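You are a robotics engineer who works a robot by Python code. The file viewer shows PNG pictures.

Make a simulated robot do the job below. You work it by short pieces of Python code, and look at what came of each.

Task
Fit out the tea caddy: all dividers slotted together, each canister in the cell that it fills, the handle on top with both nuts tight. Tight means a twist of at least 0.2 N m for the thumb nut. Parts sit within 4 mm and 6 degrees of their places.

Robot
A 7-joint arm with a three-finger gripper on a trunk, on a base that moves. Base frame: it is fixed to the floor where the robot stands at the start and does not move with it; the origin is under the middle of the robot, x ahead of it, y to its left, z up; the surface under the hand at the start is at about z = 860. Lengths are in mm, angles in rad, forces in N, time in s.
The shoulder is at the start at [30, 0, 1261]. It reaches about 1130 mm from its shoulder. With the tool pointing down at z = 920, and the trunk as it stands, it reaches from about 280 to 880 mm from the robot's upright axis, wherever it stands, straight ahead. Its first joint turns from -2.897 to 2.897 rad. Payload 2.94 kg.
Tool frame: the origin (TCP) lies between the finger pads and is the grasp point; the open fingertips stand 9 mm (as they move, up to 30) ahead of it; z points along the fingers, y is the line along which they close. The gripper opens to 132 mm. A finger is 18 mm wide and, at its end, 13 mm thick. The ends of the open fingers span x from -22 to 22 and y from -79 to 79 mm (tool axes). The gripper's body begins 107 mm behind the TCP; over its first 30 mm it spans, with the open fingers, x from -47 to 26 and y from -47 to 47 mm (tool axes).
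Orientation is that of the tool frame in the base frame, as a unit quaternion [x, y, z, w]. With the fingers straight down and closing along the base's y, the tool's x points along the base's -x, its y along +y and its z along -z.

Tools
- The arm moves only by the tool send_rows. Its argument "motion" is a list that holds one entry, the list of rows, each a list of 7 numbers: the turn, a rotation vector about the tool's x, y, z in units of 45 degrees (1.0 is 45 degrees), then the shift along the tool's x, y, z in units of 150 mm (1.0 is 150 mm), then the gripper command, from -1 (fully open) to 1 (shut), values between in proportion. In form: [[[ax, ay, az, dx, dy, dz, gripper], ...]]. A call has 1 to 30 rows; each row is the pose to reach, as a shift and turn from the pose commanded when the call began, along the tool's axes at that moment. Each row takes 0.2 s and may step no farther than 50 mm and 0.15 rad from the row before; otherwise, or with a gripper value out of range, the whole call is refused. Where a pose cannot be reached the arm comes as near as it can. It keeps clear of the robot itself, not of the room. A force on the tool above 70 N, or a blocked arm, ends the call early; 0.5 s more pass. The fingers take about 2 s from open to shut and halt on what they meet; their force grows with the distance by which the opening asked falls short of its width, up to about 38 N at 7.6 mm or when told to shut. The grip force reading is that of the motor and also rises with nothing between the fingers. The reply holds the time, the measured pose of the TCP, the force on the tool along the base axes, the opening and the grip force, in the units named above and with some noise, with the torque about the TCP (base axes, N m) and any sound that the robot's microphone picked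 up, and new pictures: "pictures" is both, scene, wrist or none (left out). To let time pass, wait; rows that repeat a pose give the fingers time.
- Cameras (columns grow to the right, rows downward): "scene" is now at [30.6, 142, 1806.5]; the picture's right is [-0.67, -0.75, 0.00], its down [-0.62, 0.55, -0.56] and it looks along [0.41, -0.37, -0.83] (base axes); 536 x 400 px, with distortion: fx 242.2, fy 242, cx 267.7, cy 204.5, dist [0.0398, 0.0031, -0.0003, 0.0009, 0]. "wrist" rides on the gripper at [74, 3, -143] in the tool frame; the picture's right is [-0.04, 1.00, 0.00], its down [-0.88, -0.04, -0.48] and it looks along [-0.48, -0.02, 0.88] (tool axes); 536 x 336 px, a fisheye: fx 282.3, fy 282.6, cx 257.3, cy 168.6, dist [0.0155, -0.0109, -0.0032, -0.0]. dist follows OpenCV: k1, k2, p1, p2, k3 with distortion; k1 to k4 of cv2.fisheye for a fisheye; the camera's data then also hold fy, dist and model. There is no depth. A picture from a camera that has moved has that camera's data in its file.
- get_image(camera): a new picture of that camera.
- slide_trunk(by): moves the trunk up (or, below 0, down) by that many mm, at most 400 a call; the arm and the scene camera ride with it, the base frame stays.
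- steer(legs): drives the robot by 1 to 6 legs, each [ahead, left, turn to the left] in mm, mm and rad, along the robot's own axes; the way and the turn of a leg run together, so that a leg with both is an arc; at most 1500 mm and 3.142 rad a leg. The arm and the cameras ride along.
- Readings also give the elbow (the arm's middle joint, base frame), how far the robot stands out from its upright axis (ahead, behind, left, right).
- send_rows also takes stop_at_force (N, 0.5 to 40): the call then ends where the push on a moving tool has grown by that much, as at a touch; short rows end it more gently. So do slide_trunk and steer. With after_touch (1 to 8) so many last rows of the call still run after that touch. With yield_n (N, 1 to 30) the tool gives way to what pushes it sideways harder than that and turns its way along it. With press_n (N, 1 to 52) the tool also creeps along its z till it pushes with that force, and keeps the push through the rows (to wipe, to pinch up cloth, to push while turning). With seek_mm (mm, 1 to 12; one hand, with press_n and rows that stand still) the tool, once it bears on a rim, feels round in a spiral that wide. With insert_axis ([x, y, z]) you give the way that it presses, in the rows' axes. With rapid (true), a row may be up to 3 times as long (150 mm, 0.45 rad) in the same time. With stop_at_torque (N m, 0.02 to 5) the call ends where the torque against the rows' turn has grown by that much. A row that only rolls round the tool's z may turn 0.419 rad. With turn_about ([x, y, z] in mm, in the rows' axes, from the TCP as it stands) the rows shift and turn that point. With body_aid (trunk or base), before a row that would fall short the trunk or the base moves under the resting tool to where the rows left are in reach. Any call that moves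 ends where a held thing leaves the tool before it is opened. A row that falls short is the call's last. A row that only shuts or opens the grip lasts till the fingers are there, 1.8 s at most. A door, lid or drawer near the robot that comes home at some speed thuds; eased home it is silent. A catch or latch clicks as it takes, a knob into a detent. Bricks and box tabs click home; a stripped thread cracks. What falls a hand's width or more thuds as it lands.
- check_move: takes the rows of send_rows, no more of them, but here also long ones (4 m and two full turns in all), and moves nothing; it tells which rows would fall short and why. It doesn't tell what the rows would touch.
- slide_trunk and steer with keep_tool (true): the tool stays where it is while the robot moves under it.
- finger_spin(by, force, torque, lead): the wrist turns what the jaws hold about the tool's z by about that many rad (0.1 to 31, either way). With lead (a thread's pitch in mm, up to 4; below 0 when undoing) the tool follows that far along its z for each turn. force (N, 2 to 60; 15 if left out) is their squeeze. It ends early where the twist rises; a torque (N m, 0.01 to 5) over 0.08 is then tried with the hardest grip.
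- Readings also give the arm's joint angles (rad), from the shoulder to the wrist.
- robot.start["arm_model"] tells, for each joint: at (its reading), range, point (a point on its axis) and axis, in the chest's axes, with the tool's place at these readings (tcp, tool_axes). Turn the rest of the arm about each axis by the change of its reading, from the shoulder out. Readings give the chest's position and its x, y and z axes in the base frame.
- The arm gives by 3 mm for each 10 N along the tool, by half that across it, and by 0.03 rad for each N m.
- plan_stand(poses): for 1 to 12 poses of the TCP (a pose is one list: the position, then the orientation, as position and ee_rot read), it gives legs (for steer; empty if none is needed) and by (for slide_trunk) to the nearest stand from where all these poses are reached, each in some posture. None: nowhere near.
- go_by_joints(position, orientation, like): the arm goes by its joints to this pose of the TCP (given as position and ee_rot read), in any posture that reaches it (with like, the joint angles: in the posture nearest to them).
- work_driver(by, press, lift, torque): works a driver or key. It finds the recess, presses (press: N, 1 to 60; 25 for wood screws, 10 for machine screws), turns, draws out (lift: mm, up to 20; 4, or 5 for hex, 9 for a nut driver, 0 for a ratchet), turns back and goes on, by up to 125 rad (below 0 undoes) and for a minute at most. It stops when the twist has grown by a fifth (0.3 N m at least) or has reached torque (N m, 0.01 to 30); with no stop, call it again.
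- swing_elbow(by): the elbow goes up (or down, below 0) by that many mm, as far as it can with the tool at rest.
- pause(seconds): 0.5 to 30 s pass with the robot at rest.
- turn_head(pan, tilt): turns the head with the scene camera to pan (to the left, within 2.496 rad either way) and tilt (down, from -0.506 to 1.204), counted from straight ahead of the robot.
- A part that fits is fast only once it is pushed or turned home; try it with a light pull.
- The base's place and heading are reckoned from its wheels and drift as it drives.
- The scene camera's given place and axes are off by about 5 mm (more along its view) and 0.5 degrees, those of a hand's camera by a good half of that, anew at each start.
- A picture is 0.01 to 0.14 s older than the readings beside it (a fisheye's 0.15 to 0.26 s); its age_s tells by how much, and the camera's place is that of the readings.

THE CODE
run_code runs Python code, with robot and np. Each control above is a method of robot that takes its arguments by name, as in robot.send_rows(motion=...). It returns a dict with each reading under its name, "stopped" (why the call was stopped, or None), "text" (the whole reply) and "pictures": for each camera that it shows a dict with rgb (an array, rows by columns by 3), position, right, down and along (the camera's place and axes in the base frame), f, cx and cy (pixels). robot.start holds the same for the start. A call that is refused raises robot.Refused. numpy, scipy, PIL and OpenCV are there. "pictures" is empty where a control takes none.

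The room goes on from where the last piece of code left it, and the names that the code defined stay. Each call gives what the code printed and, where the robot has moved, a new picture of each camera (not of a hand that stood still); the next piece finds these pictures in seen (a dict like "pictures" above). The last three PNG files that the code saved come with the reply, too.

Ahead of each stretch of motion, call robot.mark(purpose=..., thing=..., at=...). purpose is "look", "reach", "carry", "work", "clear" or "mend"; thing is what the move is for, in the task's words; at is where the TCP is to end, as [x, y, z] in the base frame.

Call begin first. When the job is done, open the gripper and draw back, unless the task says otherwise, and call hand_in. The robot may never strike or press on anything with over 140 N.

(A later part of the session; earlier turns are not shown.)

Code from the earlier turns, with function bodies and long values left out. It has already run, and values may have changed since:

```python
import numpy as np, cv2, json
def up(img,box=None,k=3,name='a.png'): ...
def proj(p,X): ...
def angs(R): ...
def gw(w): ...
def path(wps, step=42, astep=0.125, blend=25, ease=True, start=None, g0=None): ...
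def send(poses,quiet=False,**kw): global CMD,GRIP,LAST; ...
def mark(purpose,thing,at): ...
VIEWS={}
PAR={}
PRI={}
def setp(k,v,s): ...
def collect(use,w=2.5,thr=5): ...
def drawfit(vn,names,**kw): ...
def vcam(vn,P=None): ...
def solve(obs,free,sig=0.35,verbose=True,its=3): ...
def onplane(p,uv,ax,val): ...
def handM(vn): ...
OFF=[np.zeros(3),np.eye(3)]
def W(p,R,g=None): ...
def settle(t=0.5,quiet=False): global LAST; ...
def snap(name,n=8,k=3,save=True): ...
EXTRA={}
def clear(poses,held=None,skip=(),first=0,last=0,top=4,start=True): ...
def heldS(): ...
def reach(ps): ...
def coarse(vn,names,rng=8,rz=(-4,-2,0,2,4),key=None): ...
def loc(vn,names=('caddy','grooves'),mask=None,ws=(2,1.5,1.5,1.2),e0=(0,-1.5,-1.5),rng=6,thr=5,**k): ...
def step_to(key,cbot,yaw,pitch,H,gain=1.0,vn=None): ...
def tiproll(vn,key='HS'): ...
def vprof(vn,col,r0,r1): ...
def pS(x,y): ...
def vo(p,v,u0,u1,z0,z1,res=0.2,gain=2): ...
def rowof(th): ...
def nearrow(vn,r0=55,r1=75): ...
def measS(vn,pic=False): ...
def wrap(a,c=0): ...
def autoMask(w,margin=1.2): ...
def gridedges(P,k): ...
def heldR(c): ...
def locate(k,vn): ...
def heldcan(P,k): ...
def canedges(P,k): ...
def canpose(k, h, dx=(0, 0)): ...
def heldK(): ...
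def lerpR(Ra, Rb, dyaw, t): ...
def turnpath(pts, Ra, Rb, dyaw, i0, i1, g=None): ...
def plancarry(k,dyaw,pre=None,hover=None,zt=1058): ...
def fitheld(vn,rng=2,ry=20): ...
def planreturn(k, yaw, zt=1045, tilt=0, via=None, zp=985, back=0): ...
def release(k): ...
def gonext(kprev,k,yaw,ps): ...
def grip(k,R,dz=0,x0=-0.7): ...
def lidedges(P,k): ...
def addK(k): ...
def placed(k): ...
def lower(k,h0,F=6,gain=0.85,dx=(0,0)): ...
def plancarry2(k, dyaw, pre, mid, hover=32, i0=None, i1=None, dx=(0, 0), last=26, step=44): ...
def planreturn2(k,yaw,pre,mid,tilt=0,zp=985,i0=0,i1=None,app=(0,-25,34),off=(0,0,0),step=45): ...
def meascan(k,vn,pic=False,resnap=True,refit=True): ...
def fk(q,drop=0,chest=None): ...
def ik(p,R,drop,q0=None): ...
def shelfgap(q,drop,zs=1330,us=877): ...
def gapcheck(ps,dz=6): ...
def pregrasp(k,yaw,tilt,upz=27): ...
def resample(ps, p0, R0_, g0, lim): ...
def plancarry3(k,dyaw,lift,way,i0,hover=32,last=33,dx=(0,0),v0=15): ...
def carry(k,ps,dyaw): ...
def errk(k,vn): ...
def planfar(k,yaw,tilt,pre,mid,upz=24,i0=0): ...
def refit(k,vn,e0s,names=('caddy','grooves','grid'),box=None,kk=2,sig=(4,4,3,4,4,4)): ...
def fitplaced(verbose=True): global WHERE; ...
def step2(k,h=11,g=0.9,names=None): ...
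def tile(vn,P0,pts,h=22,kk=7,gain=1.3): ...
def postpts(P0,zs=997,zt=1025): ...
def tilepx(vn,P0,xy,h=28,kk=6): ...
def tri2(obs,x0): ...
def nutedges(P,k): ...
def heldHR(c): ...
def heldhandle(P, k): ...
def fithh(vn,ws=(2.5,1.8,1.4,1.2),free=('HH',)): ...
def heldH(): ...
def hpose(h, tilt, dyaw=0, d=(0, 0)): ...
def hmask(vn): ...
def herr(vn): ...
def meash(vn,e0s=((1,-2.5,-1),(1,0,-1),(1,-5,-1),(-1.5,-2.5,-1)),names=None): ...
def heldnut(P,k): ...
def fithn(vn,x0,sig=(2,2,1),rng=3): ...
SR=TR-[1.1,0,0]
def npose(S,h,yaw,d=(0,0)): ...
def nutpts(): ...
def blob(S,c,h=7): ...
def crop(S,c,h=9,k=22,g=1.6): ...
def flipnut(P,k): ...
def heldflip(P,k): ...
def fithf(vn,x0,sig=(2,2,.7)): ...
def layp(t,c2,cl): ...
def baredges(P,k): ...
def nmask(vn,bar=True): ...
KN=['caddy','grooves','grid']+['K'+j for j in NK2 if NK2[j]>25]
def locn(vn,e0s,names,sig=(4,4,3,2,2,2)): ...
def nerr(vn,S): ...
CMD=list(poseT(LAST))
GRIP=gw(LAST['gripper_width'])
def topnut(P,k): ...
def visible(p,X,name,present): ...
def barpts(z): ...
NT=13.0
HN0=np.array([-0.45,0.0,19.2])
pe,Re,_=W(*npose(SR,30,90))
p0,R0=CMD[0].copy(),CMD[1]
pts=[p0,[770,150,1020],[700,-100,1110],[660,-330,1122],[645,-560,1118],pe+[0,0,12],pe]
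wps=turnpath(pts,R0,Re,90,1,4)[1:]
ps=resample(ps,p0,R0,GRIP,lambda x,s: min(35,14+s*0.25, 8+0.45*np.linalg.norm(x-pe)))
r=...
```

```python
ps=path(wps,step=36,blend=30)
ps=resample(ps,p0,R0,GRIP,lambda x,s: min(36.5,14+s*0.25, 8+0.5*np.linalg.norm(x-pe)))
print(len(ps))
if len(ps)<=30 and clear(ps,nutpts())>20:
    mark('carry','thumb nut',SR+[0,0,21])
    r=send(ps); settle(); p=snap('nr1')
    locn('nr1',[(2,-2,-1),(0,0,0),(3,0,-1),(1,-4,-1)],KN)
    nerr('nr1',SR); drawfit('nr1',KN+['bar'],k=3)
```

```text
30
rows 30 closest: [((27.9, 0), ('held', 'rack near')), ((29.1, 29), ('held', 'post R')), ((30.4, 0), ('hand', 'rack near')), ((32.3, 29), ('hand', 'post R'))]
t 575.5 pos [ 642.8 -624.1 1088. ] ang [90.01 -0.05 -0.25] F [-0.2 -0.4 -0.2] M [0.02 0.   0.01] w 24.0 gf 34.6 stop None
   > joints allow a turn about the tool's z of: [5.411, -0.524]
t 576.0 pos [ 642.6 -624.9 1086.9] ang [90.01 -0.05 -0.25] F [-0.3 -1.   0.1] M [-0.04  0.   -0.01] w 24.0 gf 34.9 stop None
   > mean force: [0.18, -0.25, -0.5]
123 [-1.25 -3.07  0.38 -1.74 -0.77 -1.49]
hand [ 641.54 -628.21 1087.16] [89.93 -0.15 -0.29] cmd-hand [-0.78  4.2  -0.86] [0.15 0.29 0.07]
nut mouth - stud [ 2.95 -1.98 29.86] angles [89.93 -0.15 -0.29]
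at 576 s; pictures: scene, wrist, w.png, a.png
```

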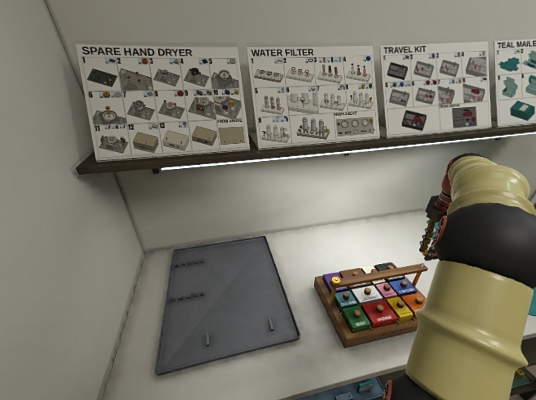

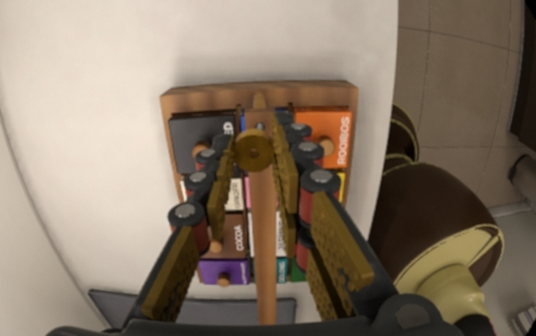

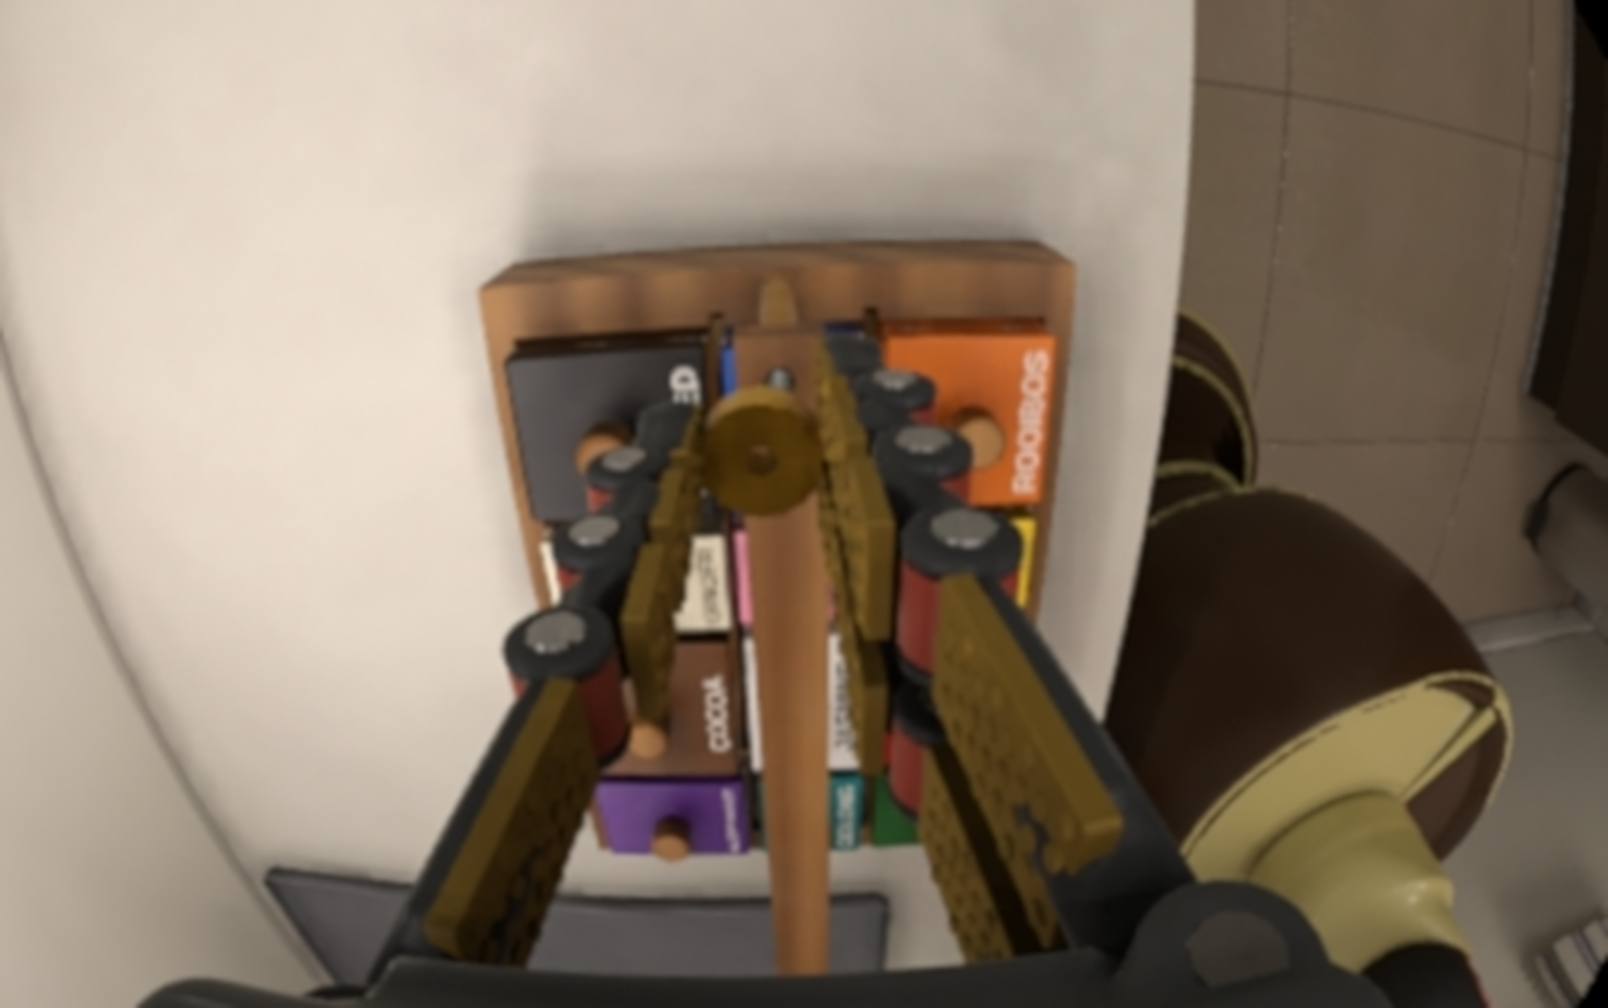

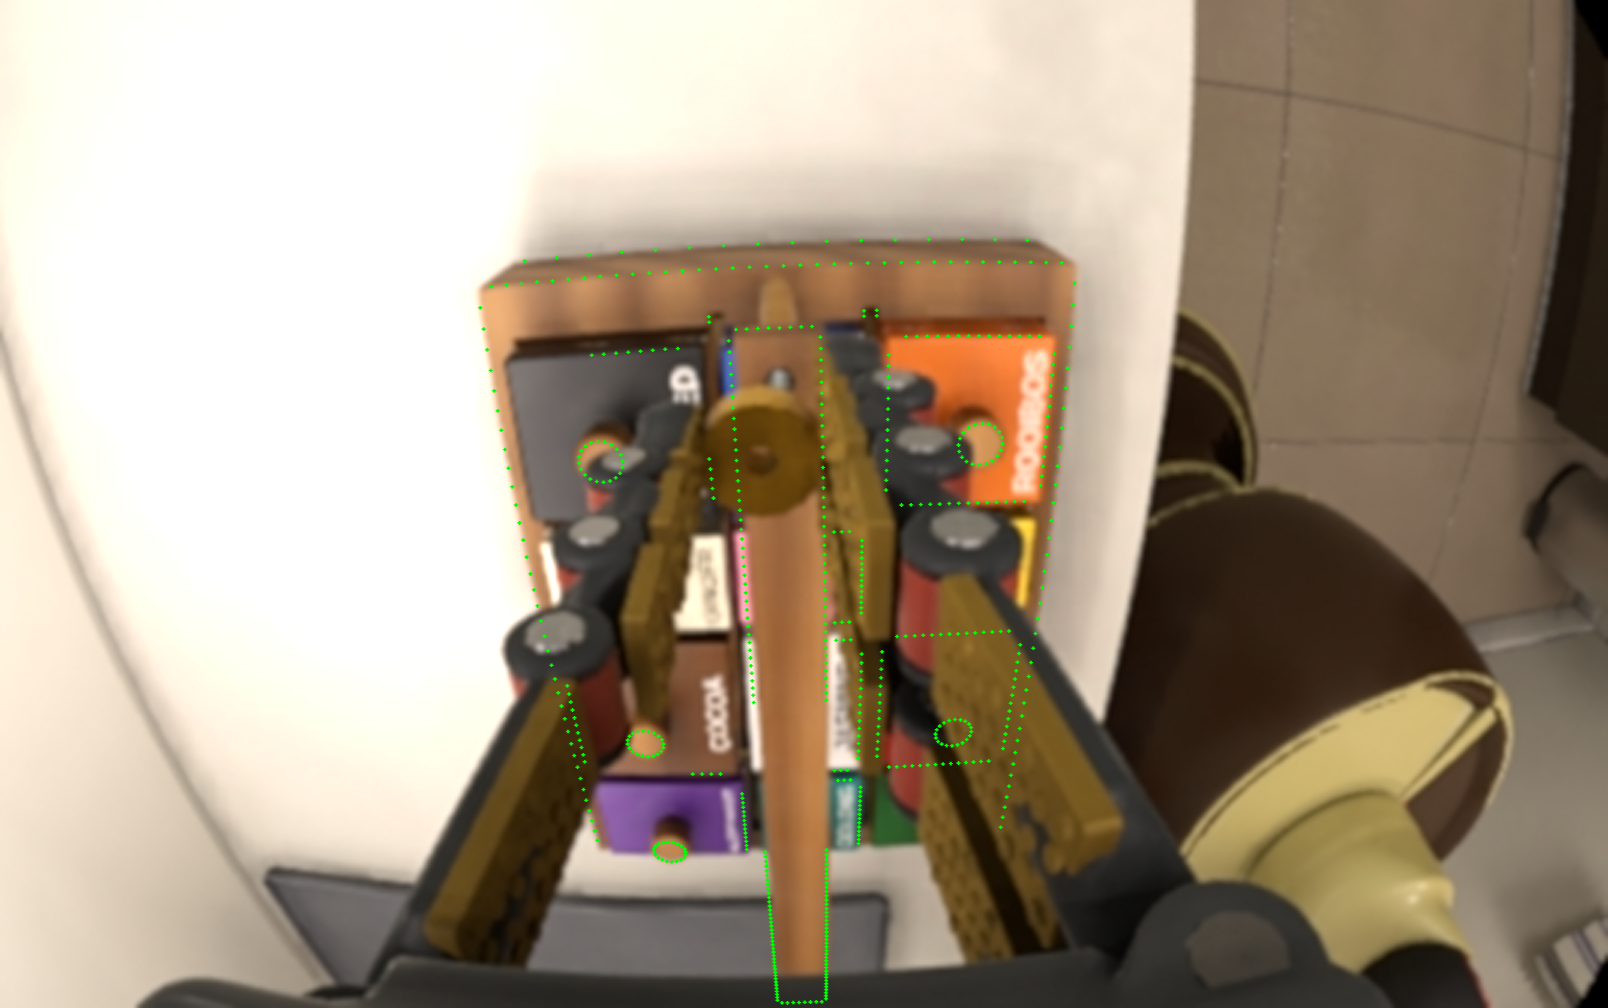

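```python
fithn('nr1',HN0,sig=(2,2,.5),rng=0); print(PAR['HN'])
q=vcam('nr1')
from PIL import Image, ImageDraw
k=14; box=(235,100,285,160)
im=Image.fromarray(np.clip(VIEWS['nr1']['rgb'],0,255).astype(np.uint8)).crop(box).resize(((box[2]-box[0])*k,(box[3]-box[1])*k),Image.BICUBIC)
d=ImageDraw.Draw(im)
for z,c in[(1025.1,'lime'),(1009.3,'red')]:
    P=np.array([SR+[3*np.cos(a),3*np.sin(a),z-SR[2]] for a in np.linspace(0,6.28,20)])
    uv=proj(q,P)
    for u,v in uv:
        x=(u+0.5-box[0])*k; y=(v+0.5-box[1])*k; d.ellipse([x-1.5,y-1.5,x+1.5,y+1.5],fill=c)
im.save('b.png')
```

```text
n 35 median abs px 0.355
HN [-0.99  0.19 19.53] +- [0.21 0.11 0.44]
[-0.99466023  0.18520919 19.53495355]
at 576 s; pictures: a.png, b.png
```

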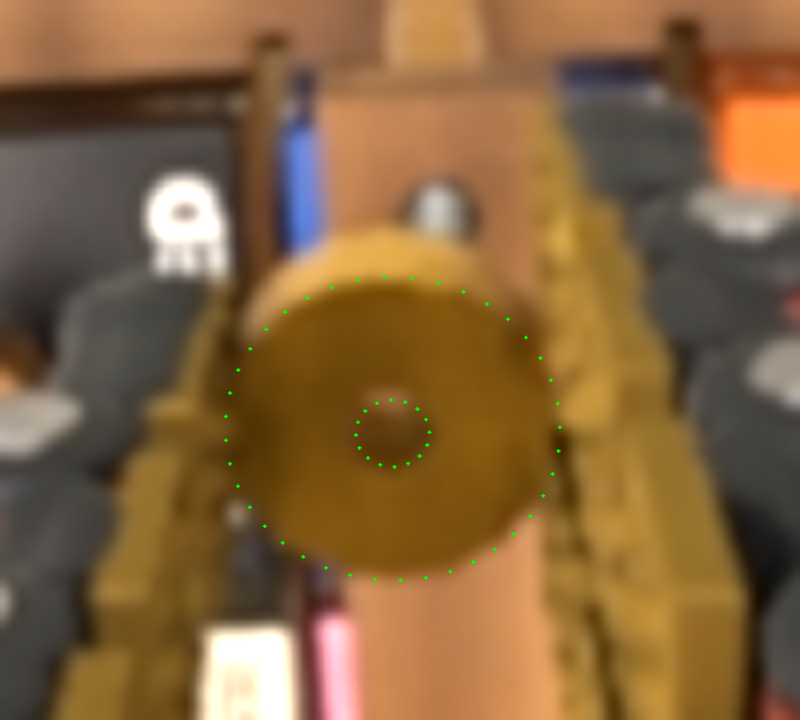

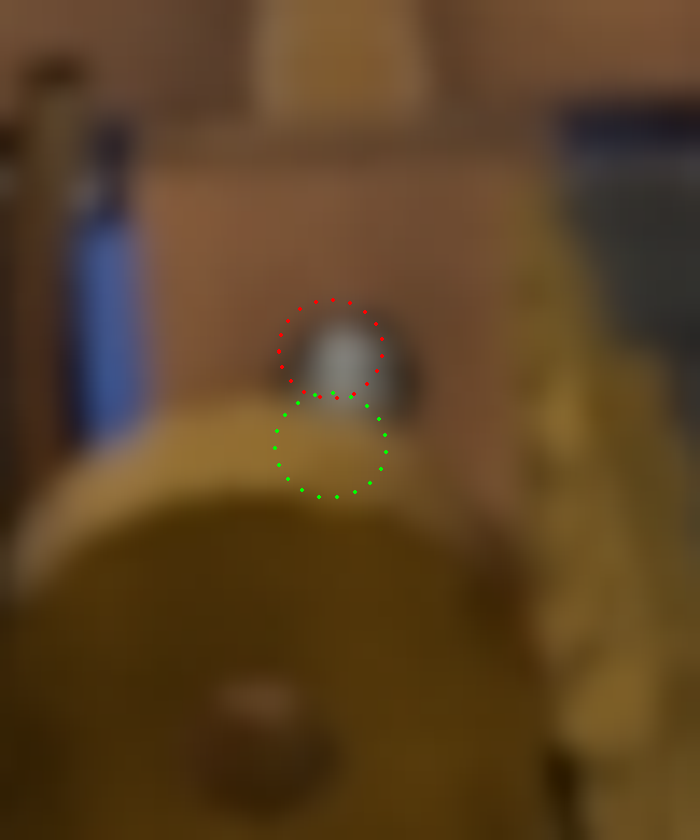

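```python
print('KN only', onplane(vcam('nr1'),np.array([[259.1,125.6]]),2,1009.3))
e1=PAR['e_nr1'].copy()
locn('nr1',[e1[:3],e1[:3]+[1,0,0],e1[:3]+[1,-1,0]],KN+['bar'])
nerr('nr1',SR)
print('with bar', onplane(vcam('nr1'),np.array([[259.1,125.6]]),2,1009.3))
drawfit('nr1',KN+['bar'],k=6,box=(155,70,365,290))
print([k for k in VIEWS][-25:])
```

```text
KN only [ 638.01057627 -624.85778608 1009.3       ]
193 [ 1.36 -3.12  0.55 -1.67  5.64 -0.8 ]
hand [ 643.21 -628.24 1087.3 ] [89.97 -0.15  0.07] cmd-hand [-2.45  4.23 -1.  ] [ 0.15 -0.07  0.03]
nut mouth - stud [ 4.41 -2.02 30.  ] angles [89.97 -0.15  0.07]
with bar [ 639.18325771 -624.82965624 1009.3       ]
['Hn1_k', 'n1_l', 'Hn1_l', 'n1_m', 'Hn1_m', 'n1_n', 'Hn1_n', 'n1_o', 'Hn1_o', 'n1_p', 'Hn1_p', 'n1_q', 'Hn1_q', 'n1_r', 'Hn1_r', 'n1_s', 'Hn1_s', 'n2_a', 'Hn2_a', 'n2_b', 'Hn2_b', 'n2h', 'Hn2h', 'nr1', 'Hnr1']
at 576 s; pictures: a.png
```

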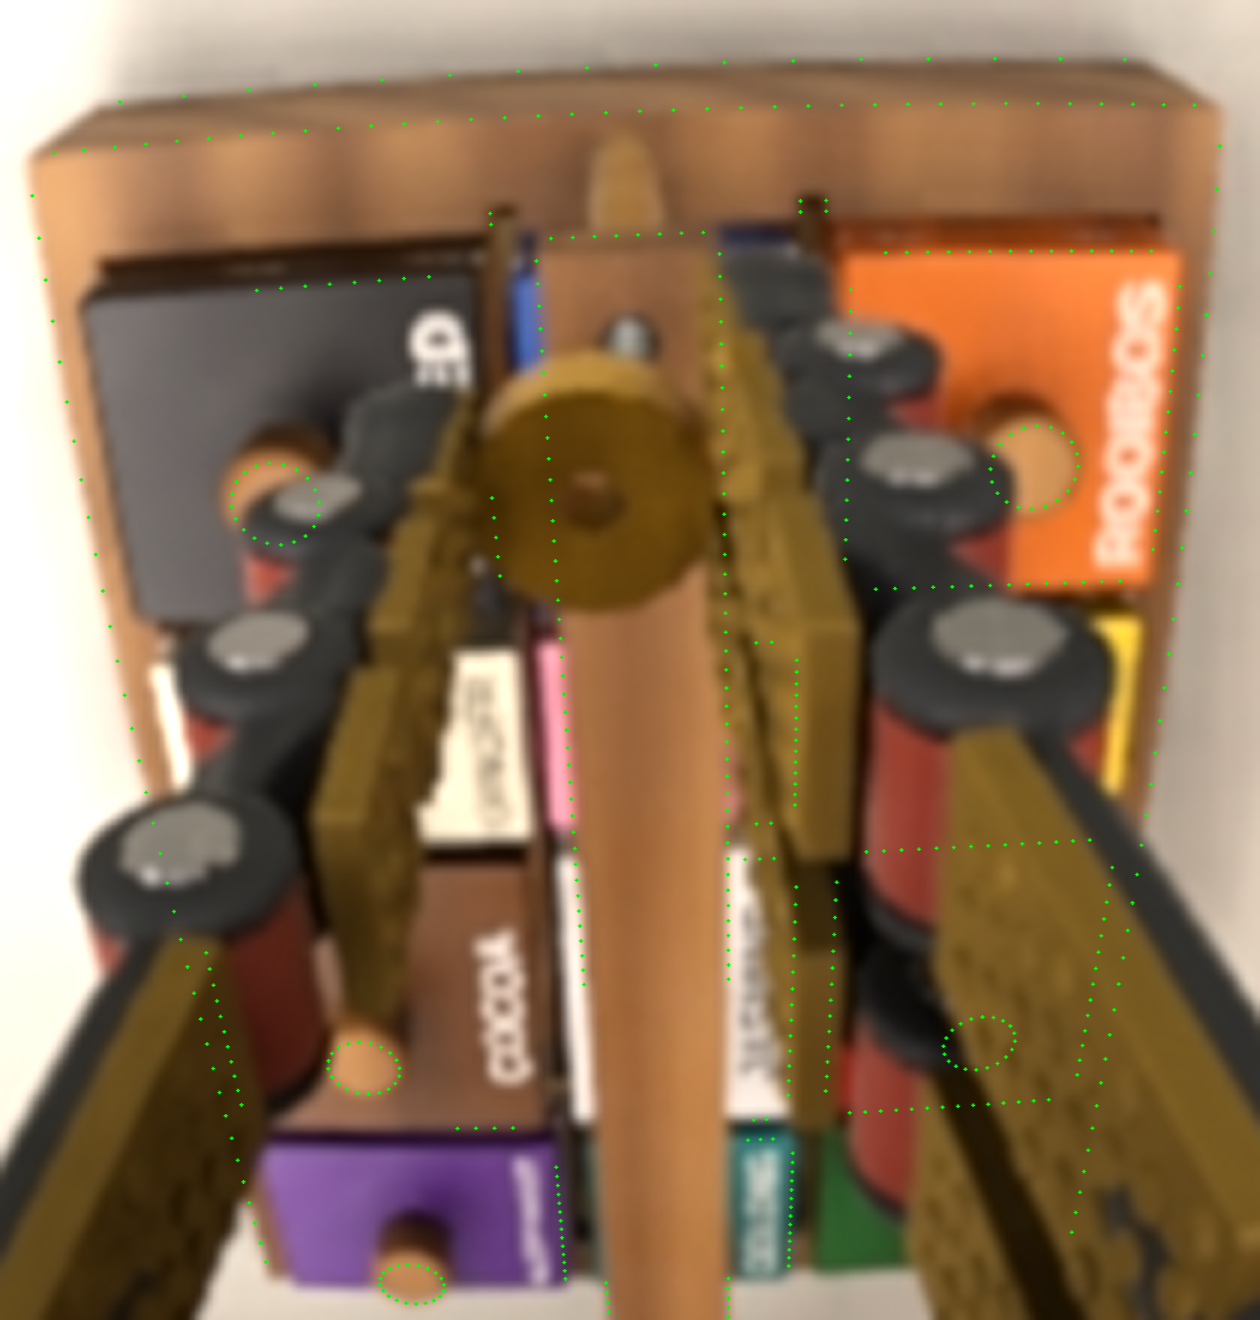

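```python
cand=[]
for vn,v in VIEWS.items():
    if vn.startswith('H') or 'tool' not in v or ('e_'+vn) not in PAR: continue
    try:
        q=vcam(vn); d=SR-q['position']; dist=np.linalg.norm(d); uv=proj(q,SR[None])[0]
        if dist<420 and 20<uv[0]<516 and 10<uv[1]<320 and d@q['along']>0: cand.append((vn,dist,uv))
    except Exception as e: pass
cand=cand[-12:]
tiles=[]
for vn,dist,uv in cand:
    q=vcam(vn); k=8; box=(int(uv[0])-20,int(uv[1])-22,int(uv[0])+20,int(uv[1])+18)
    a=np.clip(VIEWS[vn]['rgb']*1.25,0,255).astype(np.uint8)
    im=Image.fromarray(a).crop(box).resize((320,320),Image.BICUBIC); d=ImageDraw.Draw(im)
    for z,c in[(1025.1,'lime'),(1009.3,'red')]:
        P=np.array([SR+[3*np.cos(a),3*np.sin(a),z-SR[2]] for a in np.linspace(0,6.28,12)])
        for u,v in proj(q,P):
            x=(u+0.5-box[0])*k; y=(v+0.5-box[1])*k; d.ellipse([x-1,y-1,x+1,y+1],fill=c)
    d.text((4,4),'%s %.0f yaw %.0f'%(vn,dist,angs(VIEWS[vn]['tool'][1])[0]),fill='white'); tiles.append(im)
M=Image.new('RGB',(320*4,320*3))
for i,t in enumerate(tiles): M.paste(t,(320*(i%4),320*(i//4)))
M.save('b.png'); print([(c[0],round(c[1])) for c in cand])
```

```text
[('pink_c', 239), ('black_c', 160), ('orange_c', 202), ('orange_d', 187), ('blue_c', 142), ('blue_d', 124), ('yellow_c', 273), ('yellow_d', 261), ('cream_c', 237), ('cream_e', 207), ('n1_s', 387), ('nr1', 213)]
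at 576 s; pictures: b.png
```

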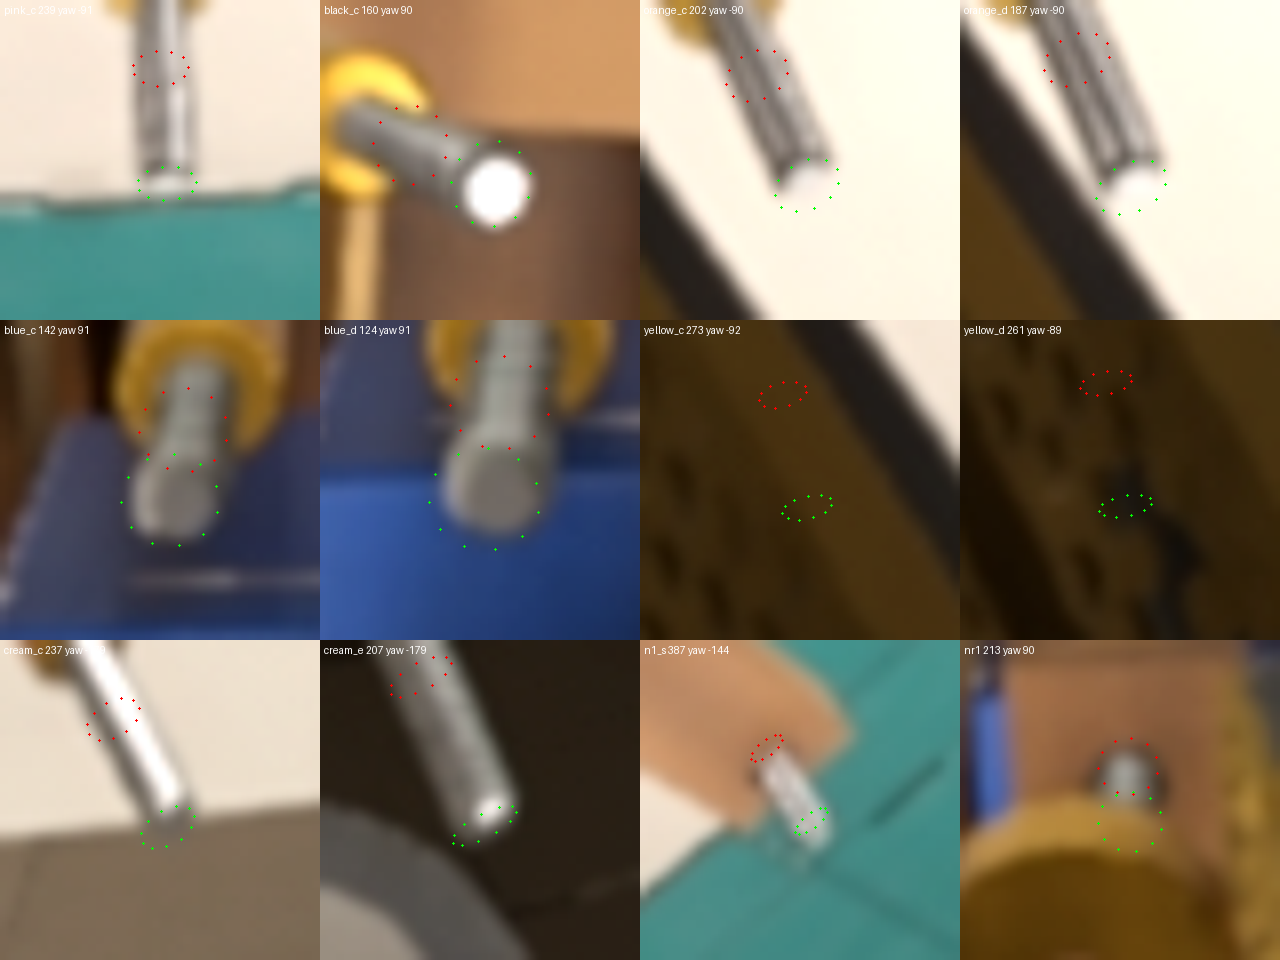

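```python
p0,R0=CMD[0].copy(),CMD[1]
dl=np.array([-3.8*0.95,2.3*0.95,-26.5])
ps=[(p0+dl*np.array([a,a,b]),R0,GRIP) for a,b in[(0.6,0.35),(1,0.72),(1,0.93),(1,1)]]
r=send(ps); settle(); p=snap('nr2')
locn('nr2',[PAR['e_nr1'][:3],e1[:3],(0,-2,0)],KN); nerr('nr2',SR)
eK=PAR['e_nr2'].copy()
locn('nr2',[eK[:3],eK[:3]+[1,0,0]],KN+['bar']); nerr('nr2',SR)
drawfit('nr2',KN+['bar'],k=5,box=(135,60,385,300))
```

```text
t 577.8 pos [ 637.6 -621.  1061.1] ang [ 0.01  0.25 -0.05] F [ 0.8  1.1 -0.5] M [0.02 0.01 0.  ] w 24.0 gf 35.1 stop None
   > joints allow a turn about the tool's z of: [5.411, -0.524]
t 578.3 pos [ 637.8 -621.2 1061. ] ang [ 0.17  0.25 -0.05] F [-0.4  0.  -0.3] M [-0.02 -0.01 -0.04] w 24.0 gf 34.0 stop None
   > mean force: [0.32, -0.02, -0.39]
122 [-2.   -2.68  0.76 -1.47 -0.17 -2.17]
hand [ 635.96 -624.12 1061.65] [ 0.05  0.26 -0.14] cmd-hand [ 1.19  2.3  -1.85] [ 0.14  0.26 -0.05]
nut mouth - stud [-2.66  2.11  4.35] angles [ 0.05  0.26 -0.14]
186 [-0.54 -2.81 -0.11 -0.54  2.53 -4.79]
hand [ 637.24 -624.15 1060.83] [-0.1   0.11 -0.09] cmd-hand [-0.09  2.32 -1.03] [0.09 0.11 0.1 ]
nut mouth - stud [-1.46  2.12  3.53] angles [-0.1   0.11 -0.09]
at 578 s; pictures: scene, wrist, w.png, a.png
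```

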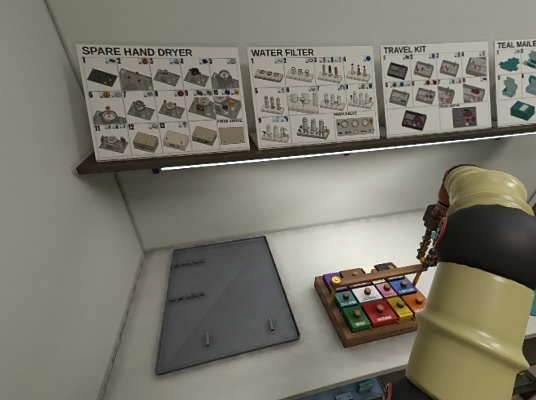

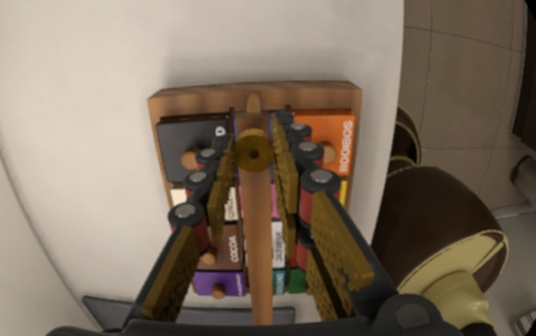

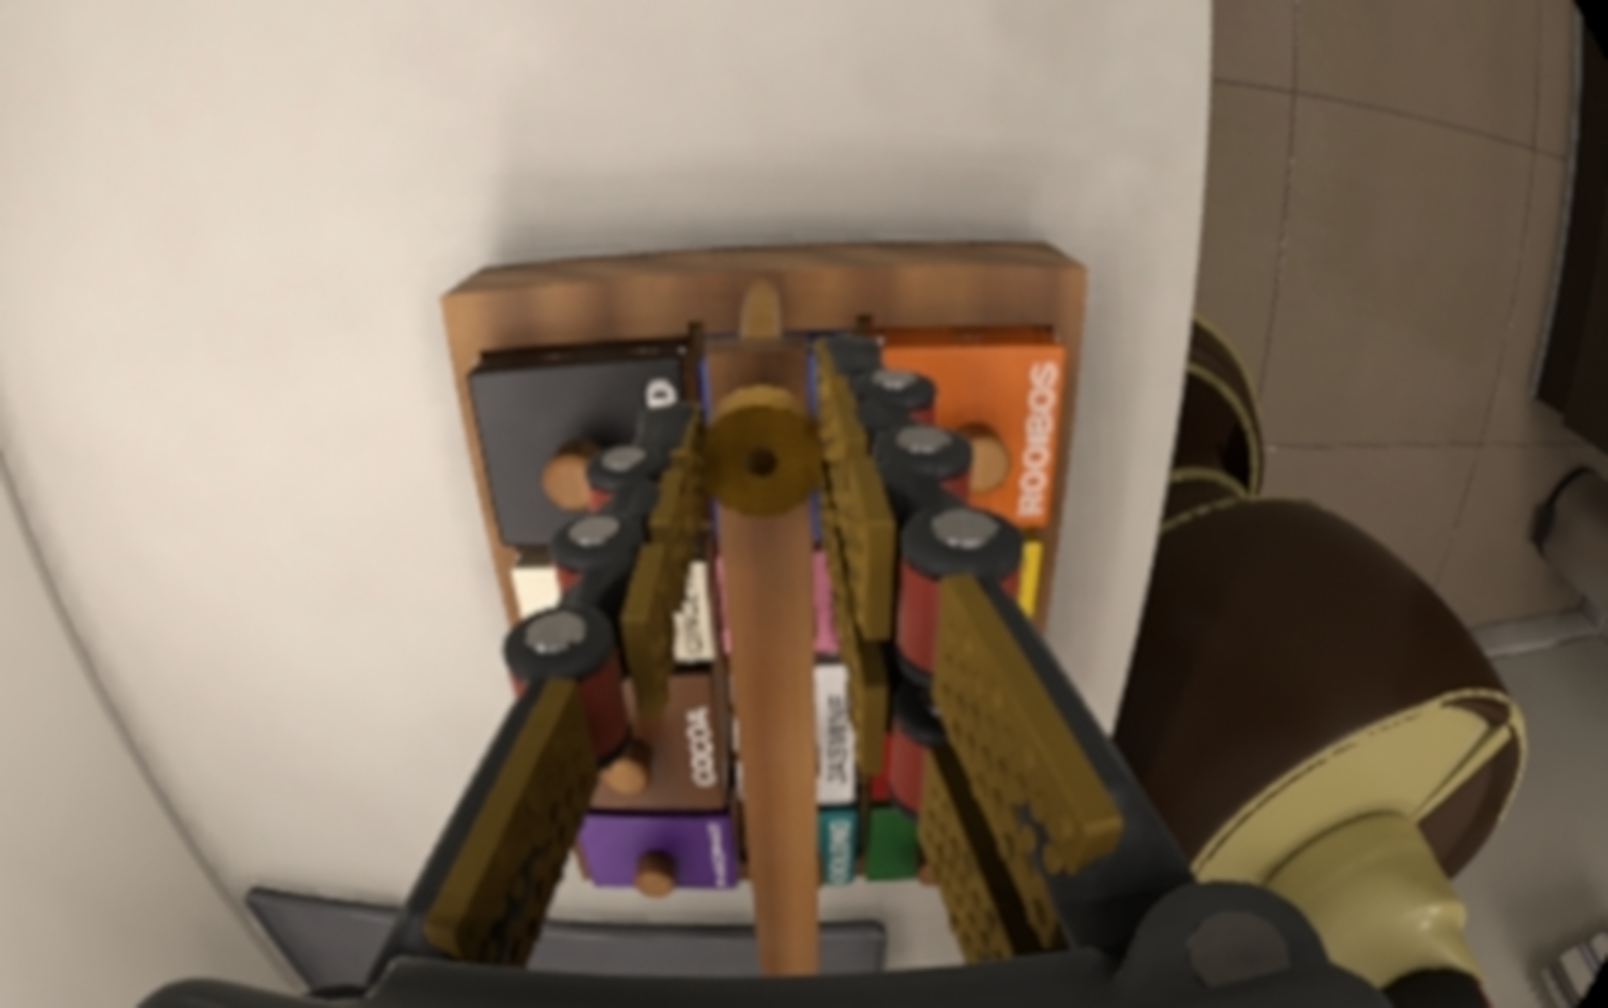

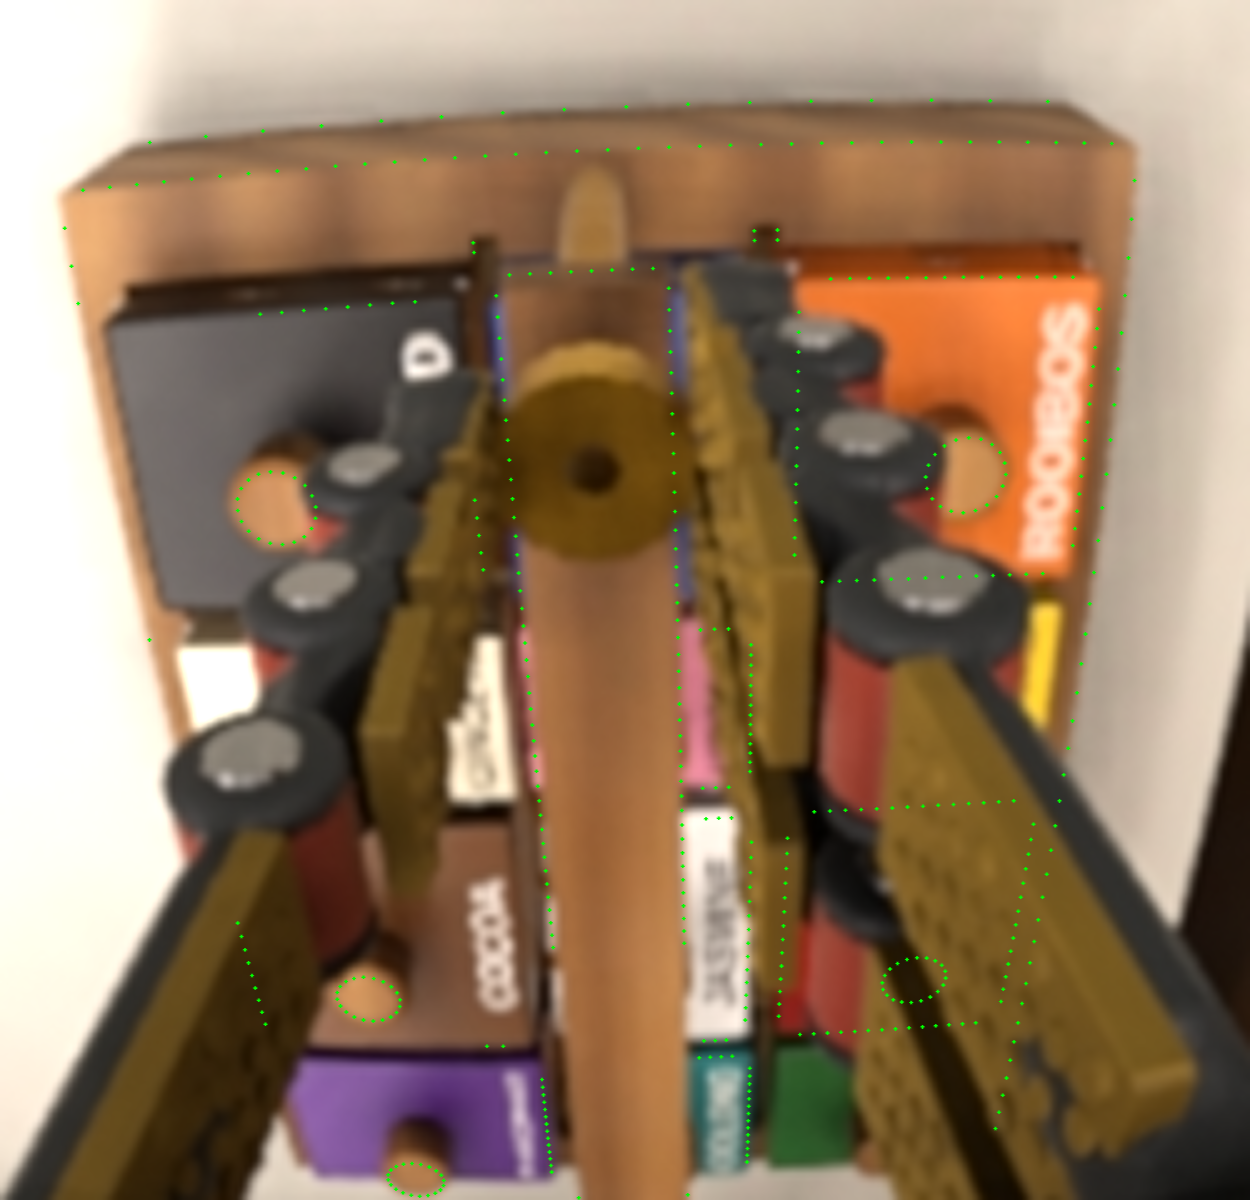

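```python
p0,R0=CMD[0].copy(),CMD[1]
r=send([(p0+[1.75,-1.6,-1.5],R0,GRIP)]); settle(); p=snap('nr3',save=False)
locn('nr3',[eK[:3],(0,-2,0)],KN); nerr('nr3',SR)
eK=PAR['e_nr3'].copy()
locn('nr3',[eK[:3],eK[:3]+[1,0,0]],KN+['bar']); nerr('nr3',SR)
drawfit('nr3',KN+['bar'],k=8,box=(195,80,315,200))
```

```text
t 578.8 pos [ 638.6 -622.3 1058.8] ang [ 0.17  0.18 -0.14] F [ 0.3 -1.2  0. ] M [-0.01 -0.01  0.  ] w 24.0 gf 34.8 stop None
   > joints allow a turn about the tool's z of: [5.411, -0.524]
t 579.3 pos [ 638.2 -622.1 1058.9] ang [ 0.17  0.25 -0.05] F [0.4 0.1 0.4] M [-0.01  0.02  0.  ] w 24.0 gf 34.3 stop None
   > mean force: [-0.24, -0.28, -0.61]
111 [-0.4  -2.79  3.27 -2.37  0.54 -1.99]
hand [ 637.83 -625.2  1061.99] [ 0.06  0.22 -0.19] cmd-hand [ 1.07  1.78 -3.69] [ 0.19  0.22 -0.06]
nut mouth - stud [-0.8   1.    4.69] angles [ 0.06  0.22 -0.19]
145 [-0.77 -2.46  1.57 -2.03 -2.91 -3.61]
hand [ 638.06 -624.83 1060.34] [-0.03  0.42 -0.17] cmd-hand [ 0.84  1.4  -2.04] [0.17 0.42 0.03]
nut mouth - stud [-0.46  1.38  3.04] angles [-0.03  0.42 -0.17]
at 579 s; pictures: scene, wrist, a.png
```

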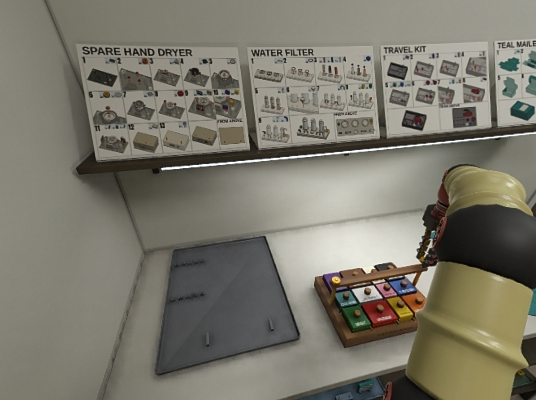

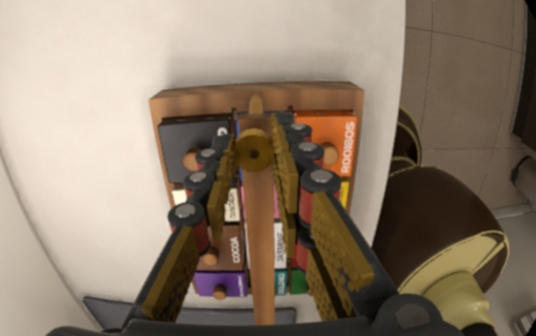

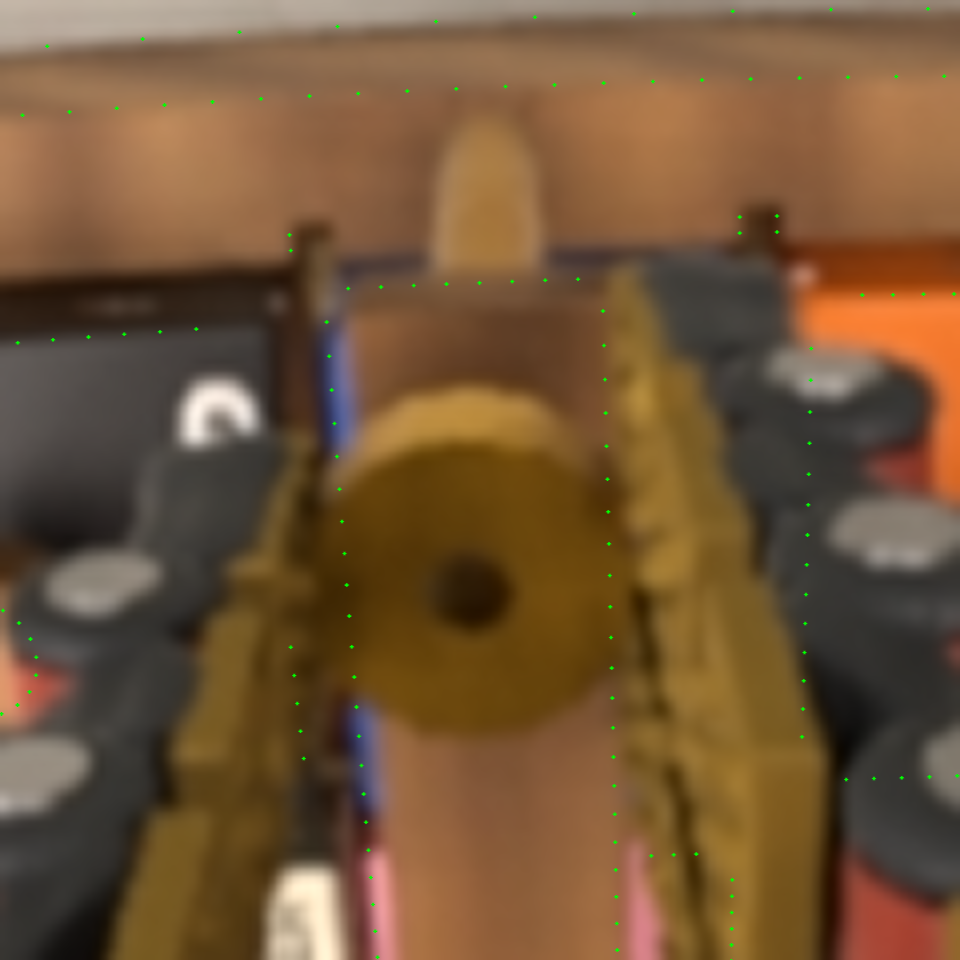

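```python
def locn2(vn,e0s,names,sig=(4,4,1.5,2,3,3)):
    VIEWS[vn]['mask']=nmask(vn); res=[]
    for e0 in e0s:
        setp('e_'+vn,np.array(e0,float),list(sig))
        for w in(2.5,2,1.5,1.2): solve(collect({vn:names},w,4),['e_'+vn],verbose=False)
        n=sum(len(o[2]) for o in collect({vn:names},0.9,4)); res.append((n,PAR['e_'+vn].copy()))
        hp,hR=handM(vn); print(n,PAR['e_'+vn].round(2),(hp+hR@(HN0+[0,0,NT])-SR).round(2))
    PAR['e_'+vn][:]=max(res,key=lambda t:t[0])[1]
e2=PAR['e_nr2'].copy()
locn2('nr3',[e2+[d,dv,0,0,0,0] for d in(0.5,1.3,2.0) for dv in(0,-0.7)],KN+['bar'])
drawfit('nr3',KN+['bar'],k=8,box=(195,80,315,200))
import cv2
def shift(a,b,box):
    A=cv2.cvtColor(VIEWS[a]['rgb'].astype(np.float32),cv2.COLOR_RGB2GRAY)[box[1]:box[3],box[0]:box[2]]; B=cv2.cvtColor(VIEWS[b]['rgb'].astype(np.float32),cv2.COLOR_RGB2GRAY)[box[1]:box[3],box[0]:box[2]]
    w=np.eye(2,3,dtype=np.float32); cc,w=cv2.findTransformECC(A,B,w,cv2.MOTION_TRANSLATION); return round(cc,3),w[:,2].round(2)
for bx in[(140,80,225,130),(300,75,370,118),(240,88,268,125),(240,275,285,322)]: print(bx,shift('nr2','nr3',bx))
```

```text
159 [-1.19 -2.51  1.25 -1.74 -3.51 -6.79] [-0.55  1.36  2.74]
162 [-1.19 -2.53  1.23 -1.66 -3.47 -7.  ] [-0.55  1.35  2.73]
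175 [-0.16 -2.79  0.97 -0.69 -0.53 -7.14] [0.   1.26 2.52]
172 [-0.06 -2.82  0.92 -0.6  -0.25 -7.1 ] [0.05 1.25 2.48]
156 [ 0.94 -2.85  1.07 -0.64  2.24 -5.87] [0.54 1.22 2.61]
160 [ 0.5  -2.84  0.99 -0.59  1.17 -6.45] [0.32 1.23 2.54]
(140, 80, 225, 130) (0.998, array([1.82, 0.77], dtype=float32))
(300, 75, 370, 118) (0.994, array([1.7 , 1.03], dtype=float32))
(240, 88, 268, 125) (0.929, array([2.2 , 1.44], dtype=float32))
(240, 275, 285, 322) (0.985, array([1.86, 0.6 ], dtype=float32))
at 579 s; pictures: a.png
```

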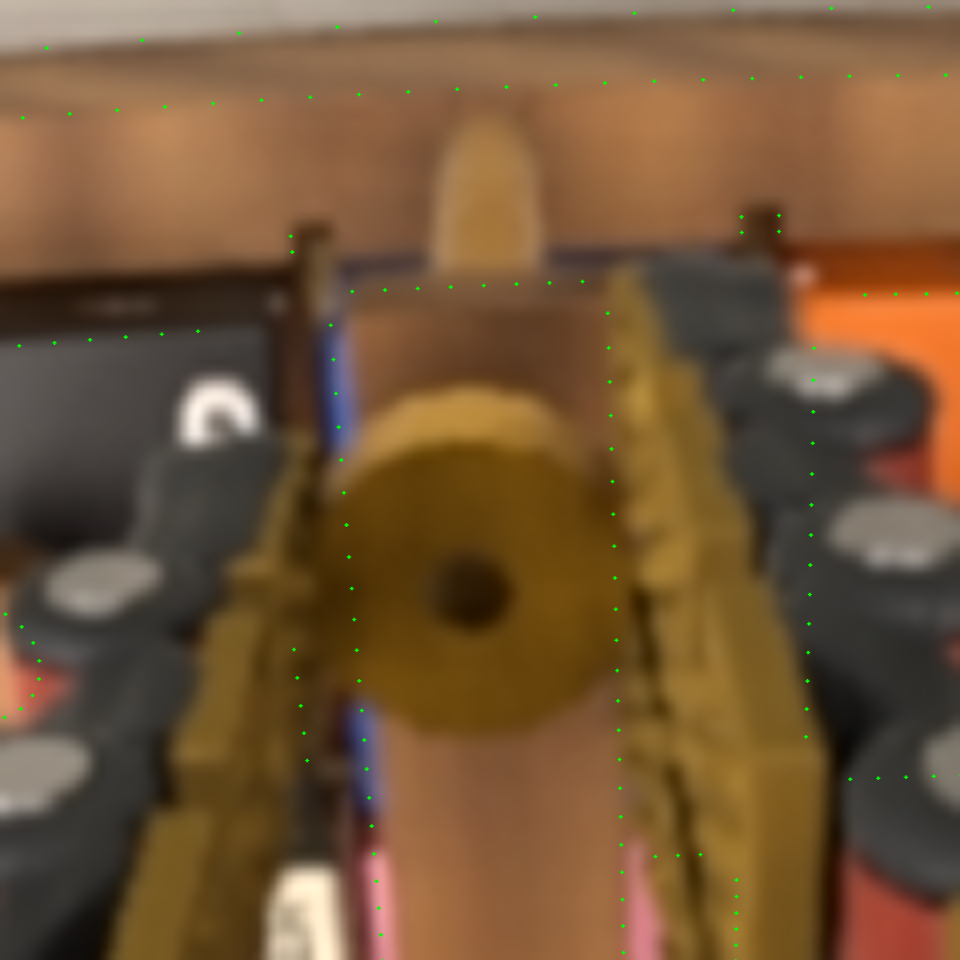

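```python
from scipy.ndimage import map_coordinates
def prof(vn,v0,z=1010.,us=np.arange(620,658,0.25)):
    q=vcam(vn); out=0
    for dv in np.linspace(-2,2,5):
        uv=proj(q,np.c_[us,np.full_like(us,v0+dv),np.full_like(us,z)])
        out=out+np.array([map_coordinates(VIEWS[vn]['rgb'][...,c].astype(float),[uv[:,1],uv[:,0]],order=1) for c in range(3)])/5
    return us,out
for vn in['nr1','nr2','nr3']:
    hp,hR=handM(vn); m=hp+hR@(HN0+[0,0,NT]); print(vn,'mouth',m.round(2))
    for v0 in(-636,-596,-580,-560,-470,-440):
        us,o=prof(vn,v0); f=(o[2]/(o.sum(0)+1)); g=np.abs(np.gradient(f)); g2=np.abs(np.gradient(o.sum(0)))
        L=(us>624)&(us<633); Rr=(us>645)&(us<654)
        ul=us[L][np.argmax(g[L])]; ur=us[Rr][np.argmax(g[Rr])]
        print('  v',v0,'edges',ul,ur,'mid',(ul+ur)/2,'w',ur-ul,'strength',g[L].max().round(4),g[Rr].max().round(4))
```

```text
nr1 mouth [ 643.17 -627.88 1055.1 ]
  v -636 edges 626.5 651.25 mid 638.875 w 24.75 strength 0.0118 0.0182
  v -596 edges 626.5 646.0 mid 636.25 w 19.5 strength 0.0212 0.0018
  v -580 edges 629.0 653.75 mid 641.375 w 24.75 strength 0.0071 0.0063
  v -560 edges 625.0 650.25 mid 637.625 w 25.25 strength 0.0059 0.0102
  v -470 edges 626.0 650.5 mid 638.25 w 24.5 strength 0.013 0.0078
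  v -440 edges 625.75 649.25 mid 637.5 w 23.5 strength 0.0126 0.0072
nr2 mouth [ 637.3  -623.74 1028.63]
  v -636 edges 624.25 652.25 mid 638.25 w 28.0 strength 0.0199 0.0191
  v -596 edges 624.5 652.5 mid 638.5 w 28.0 strength 0.0252 0.0322
  v -580 edges 626.5 652.25 mid 639.375 w 25.75 strength 0.0092 0.0107
  v -560 edges 626.0 653.75 mid 639.875 w 27.75 strength 0.0113 0.0072
  v -470 edges 625.75 653.25 mid 639.5 w 27.5 strength 0.0157 0.0241
  v -440 edges 625.5 650.0 mid 637.75 w 24.5 strength 0.0087 0.0084
nr3 mouth [ 638.76 -624.6  1027.62]
  v -636 edges 624.25 652.0 mid 638.125 w 27.75 strength 0.0042 0.0191
  v -596 edges 626.0 652.75 mid 639.375 w 26.75 strength 0.006 0.0431
  v -580 edges 624.25 649.0 mid 636.625 w 24.75 strength 0.0123 0.01
  v -560 edges 626.0 653.75 mid 639.875 w 27.75 strength 0.0092 0.0089
  v -470 edges 625.75 653.0 mid 639.375 w 27.25 strength 0.0155 0.0216
  v -440 edges 626.25 649.75 mid 638.0 w 23.5 strength 0.0091 0.0092
at 579 s; pictures: none, as the robot has not moved
```

```python
p0,R0=CMD[0].copy(),CMD[1]
ps=[(p0+[0,-0.9,-d],R0,GRIP) for d in(1,2.5,4,5.5,7,9,11,12.5,14)]
r=send(ps,stop_at_force=3); settle(); p=snap('nr4',save=False); up(p['rgb'],(195,80,315,200),8,'w.png')
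```

```text
t 580.9 pos [ 639.3 -622.5 1055.5] ang [ 0.17  0.18 -0.14] F [-1.5 -0.2  0.3] M [-0.02  0.05  0.  ] w 24.0 gf 34.4 stop stopped in row 5: the force on the tool changed by as much as was asked; the commanded pose now lies on the row's line, as far along as the tool got
   > joints allow a turn about the tool's z of: [5.411, -0.524]
   > stopped in row 5: the force on the tool changed by as much as was asked; the commanded pose now lies on the row's line, as far along as the tool got
t 581.4 pos [ 639.4 -622.5 1055.6] ang [ 0.17  0.18 -0.14] F [-1.8  0.   0.9] M [-0.04  0.08  0.04] w 24.0 gf 34.4 stop None
   > mean force: [-1.71, -0.49, 0.55]
at 581 s; pictures: scene, wrist, w.png
```

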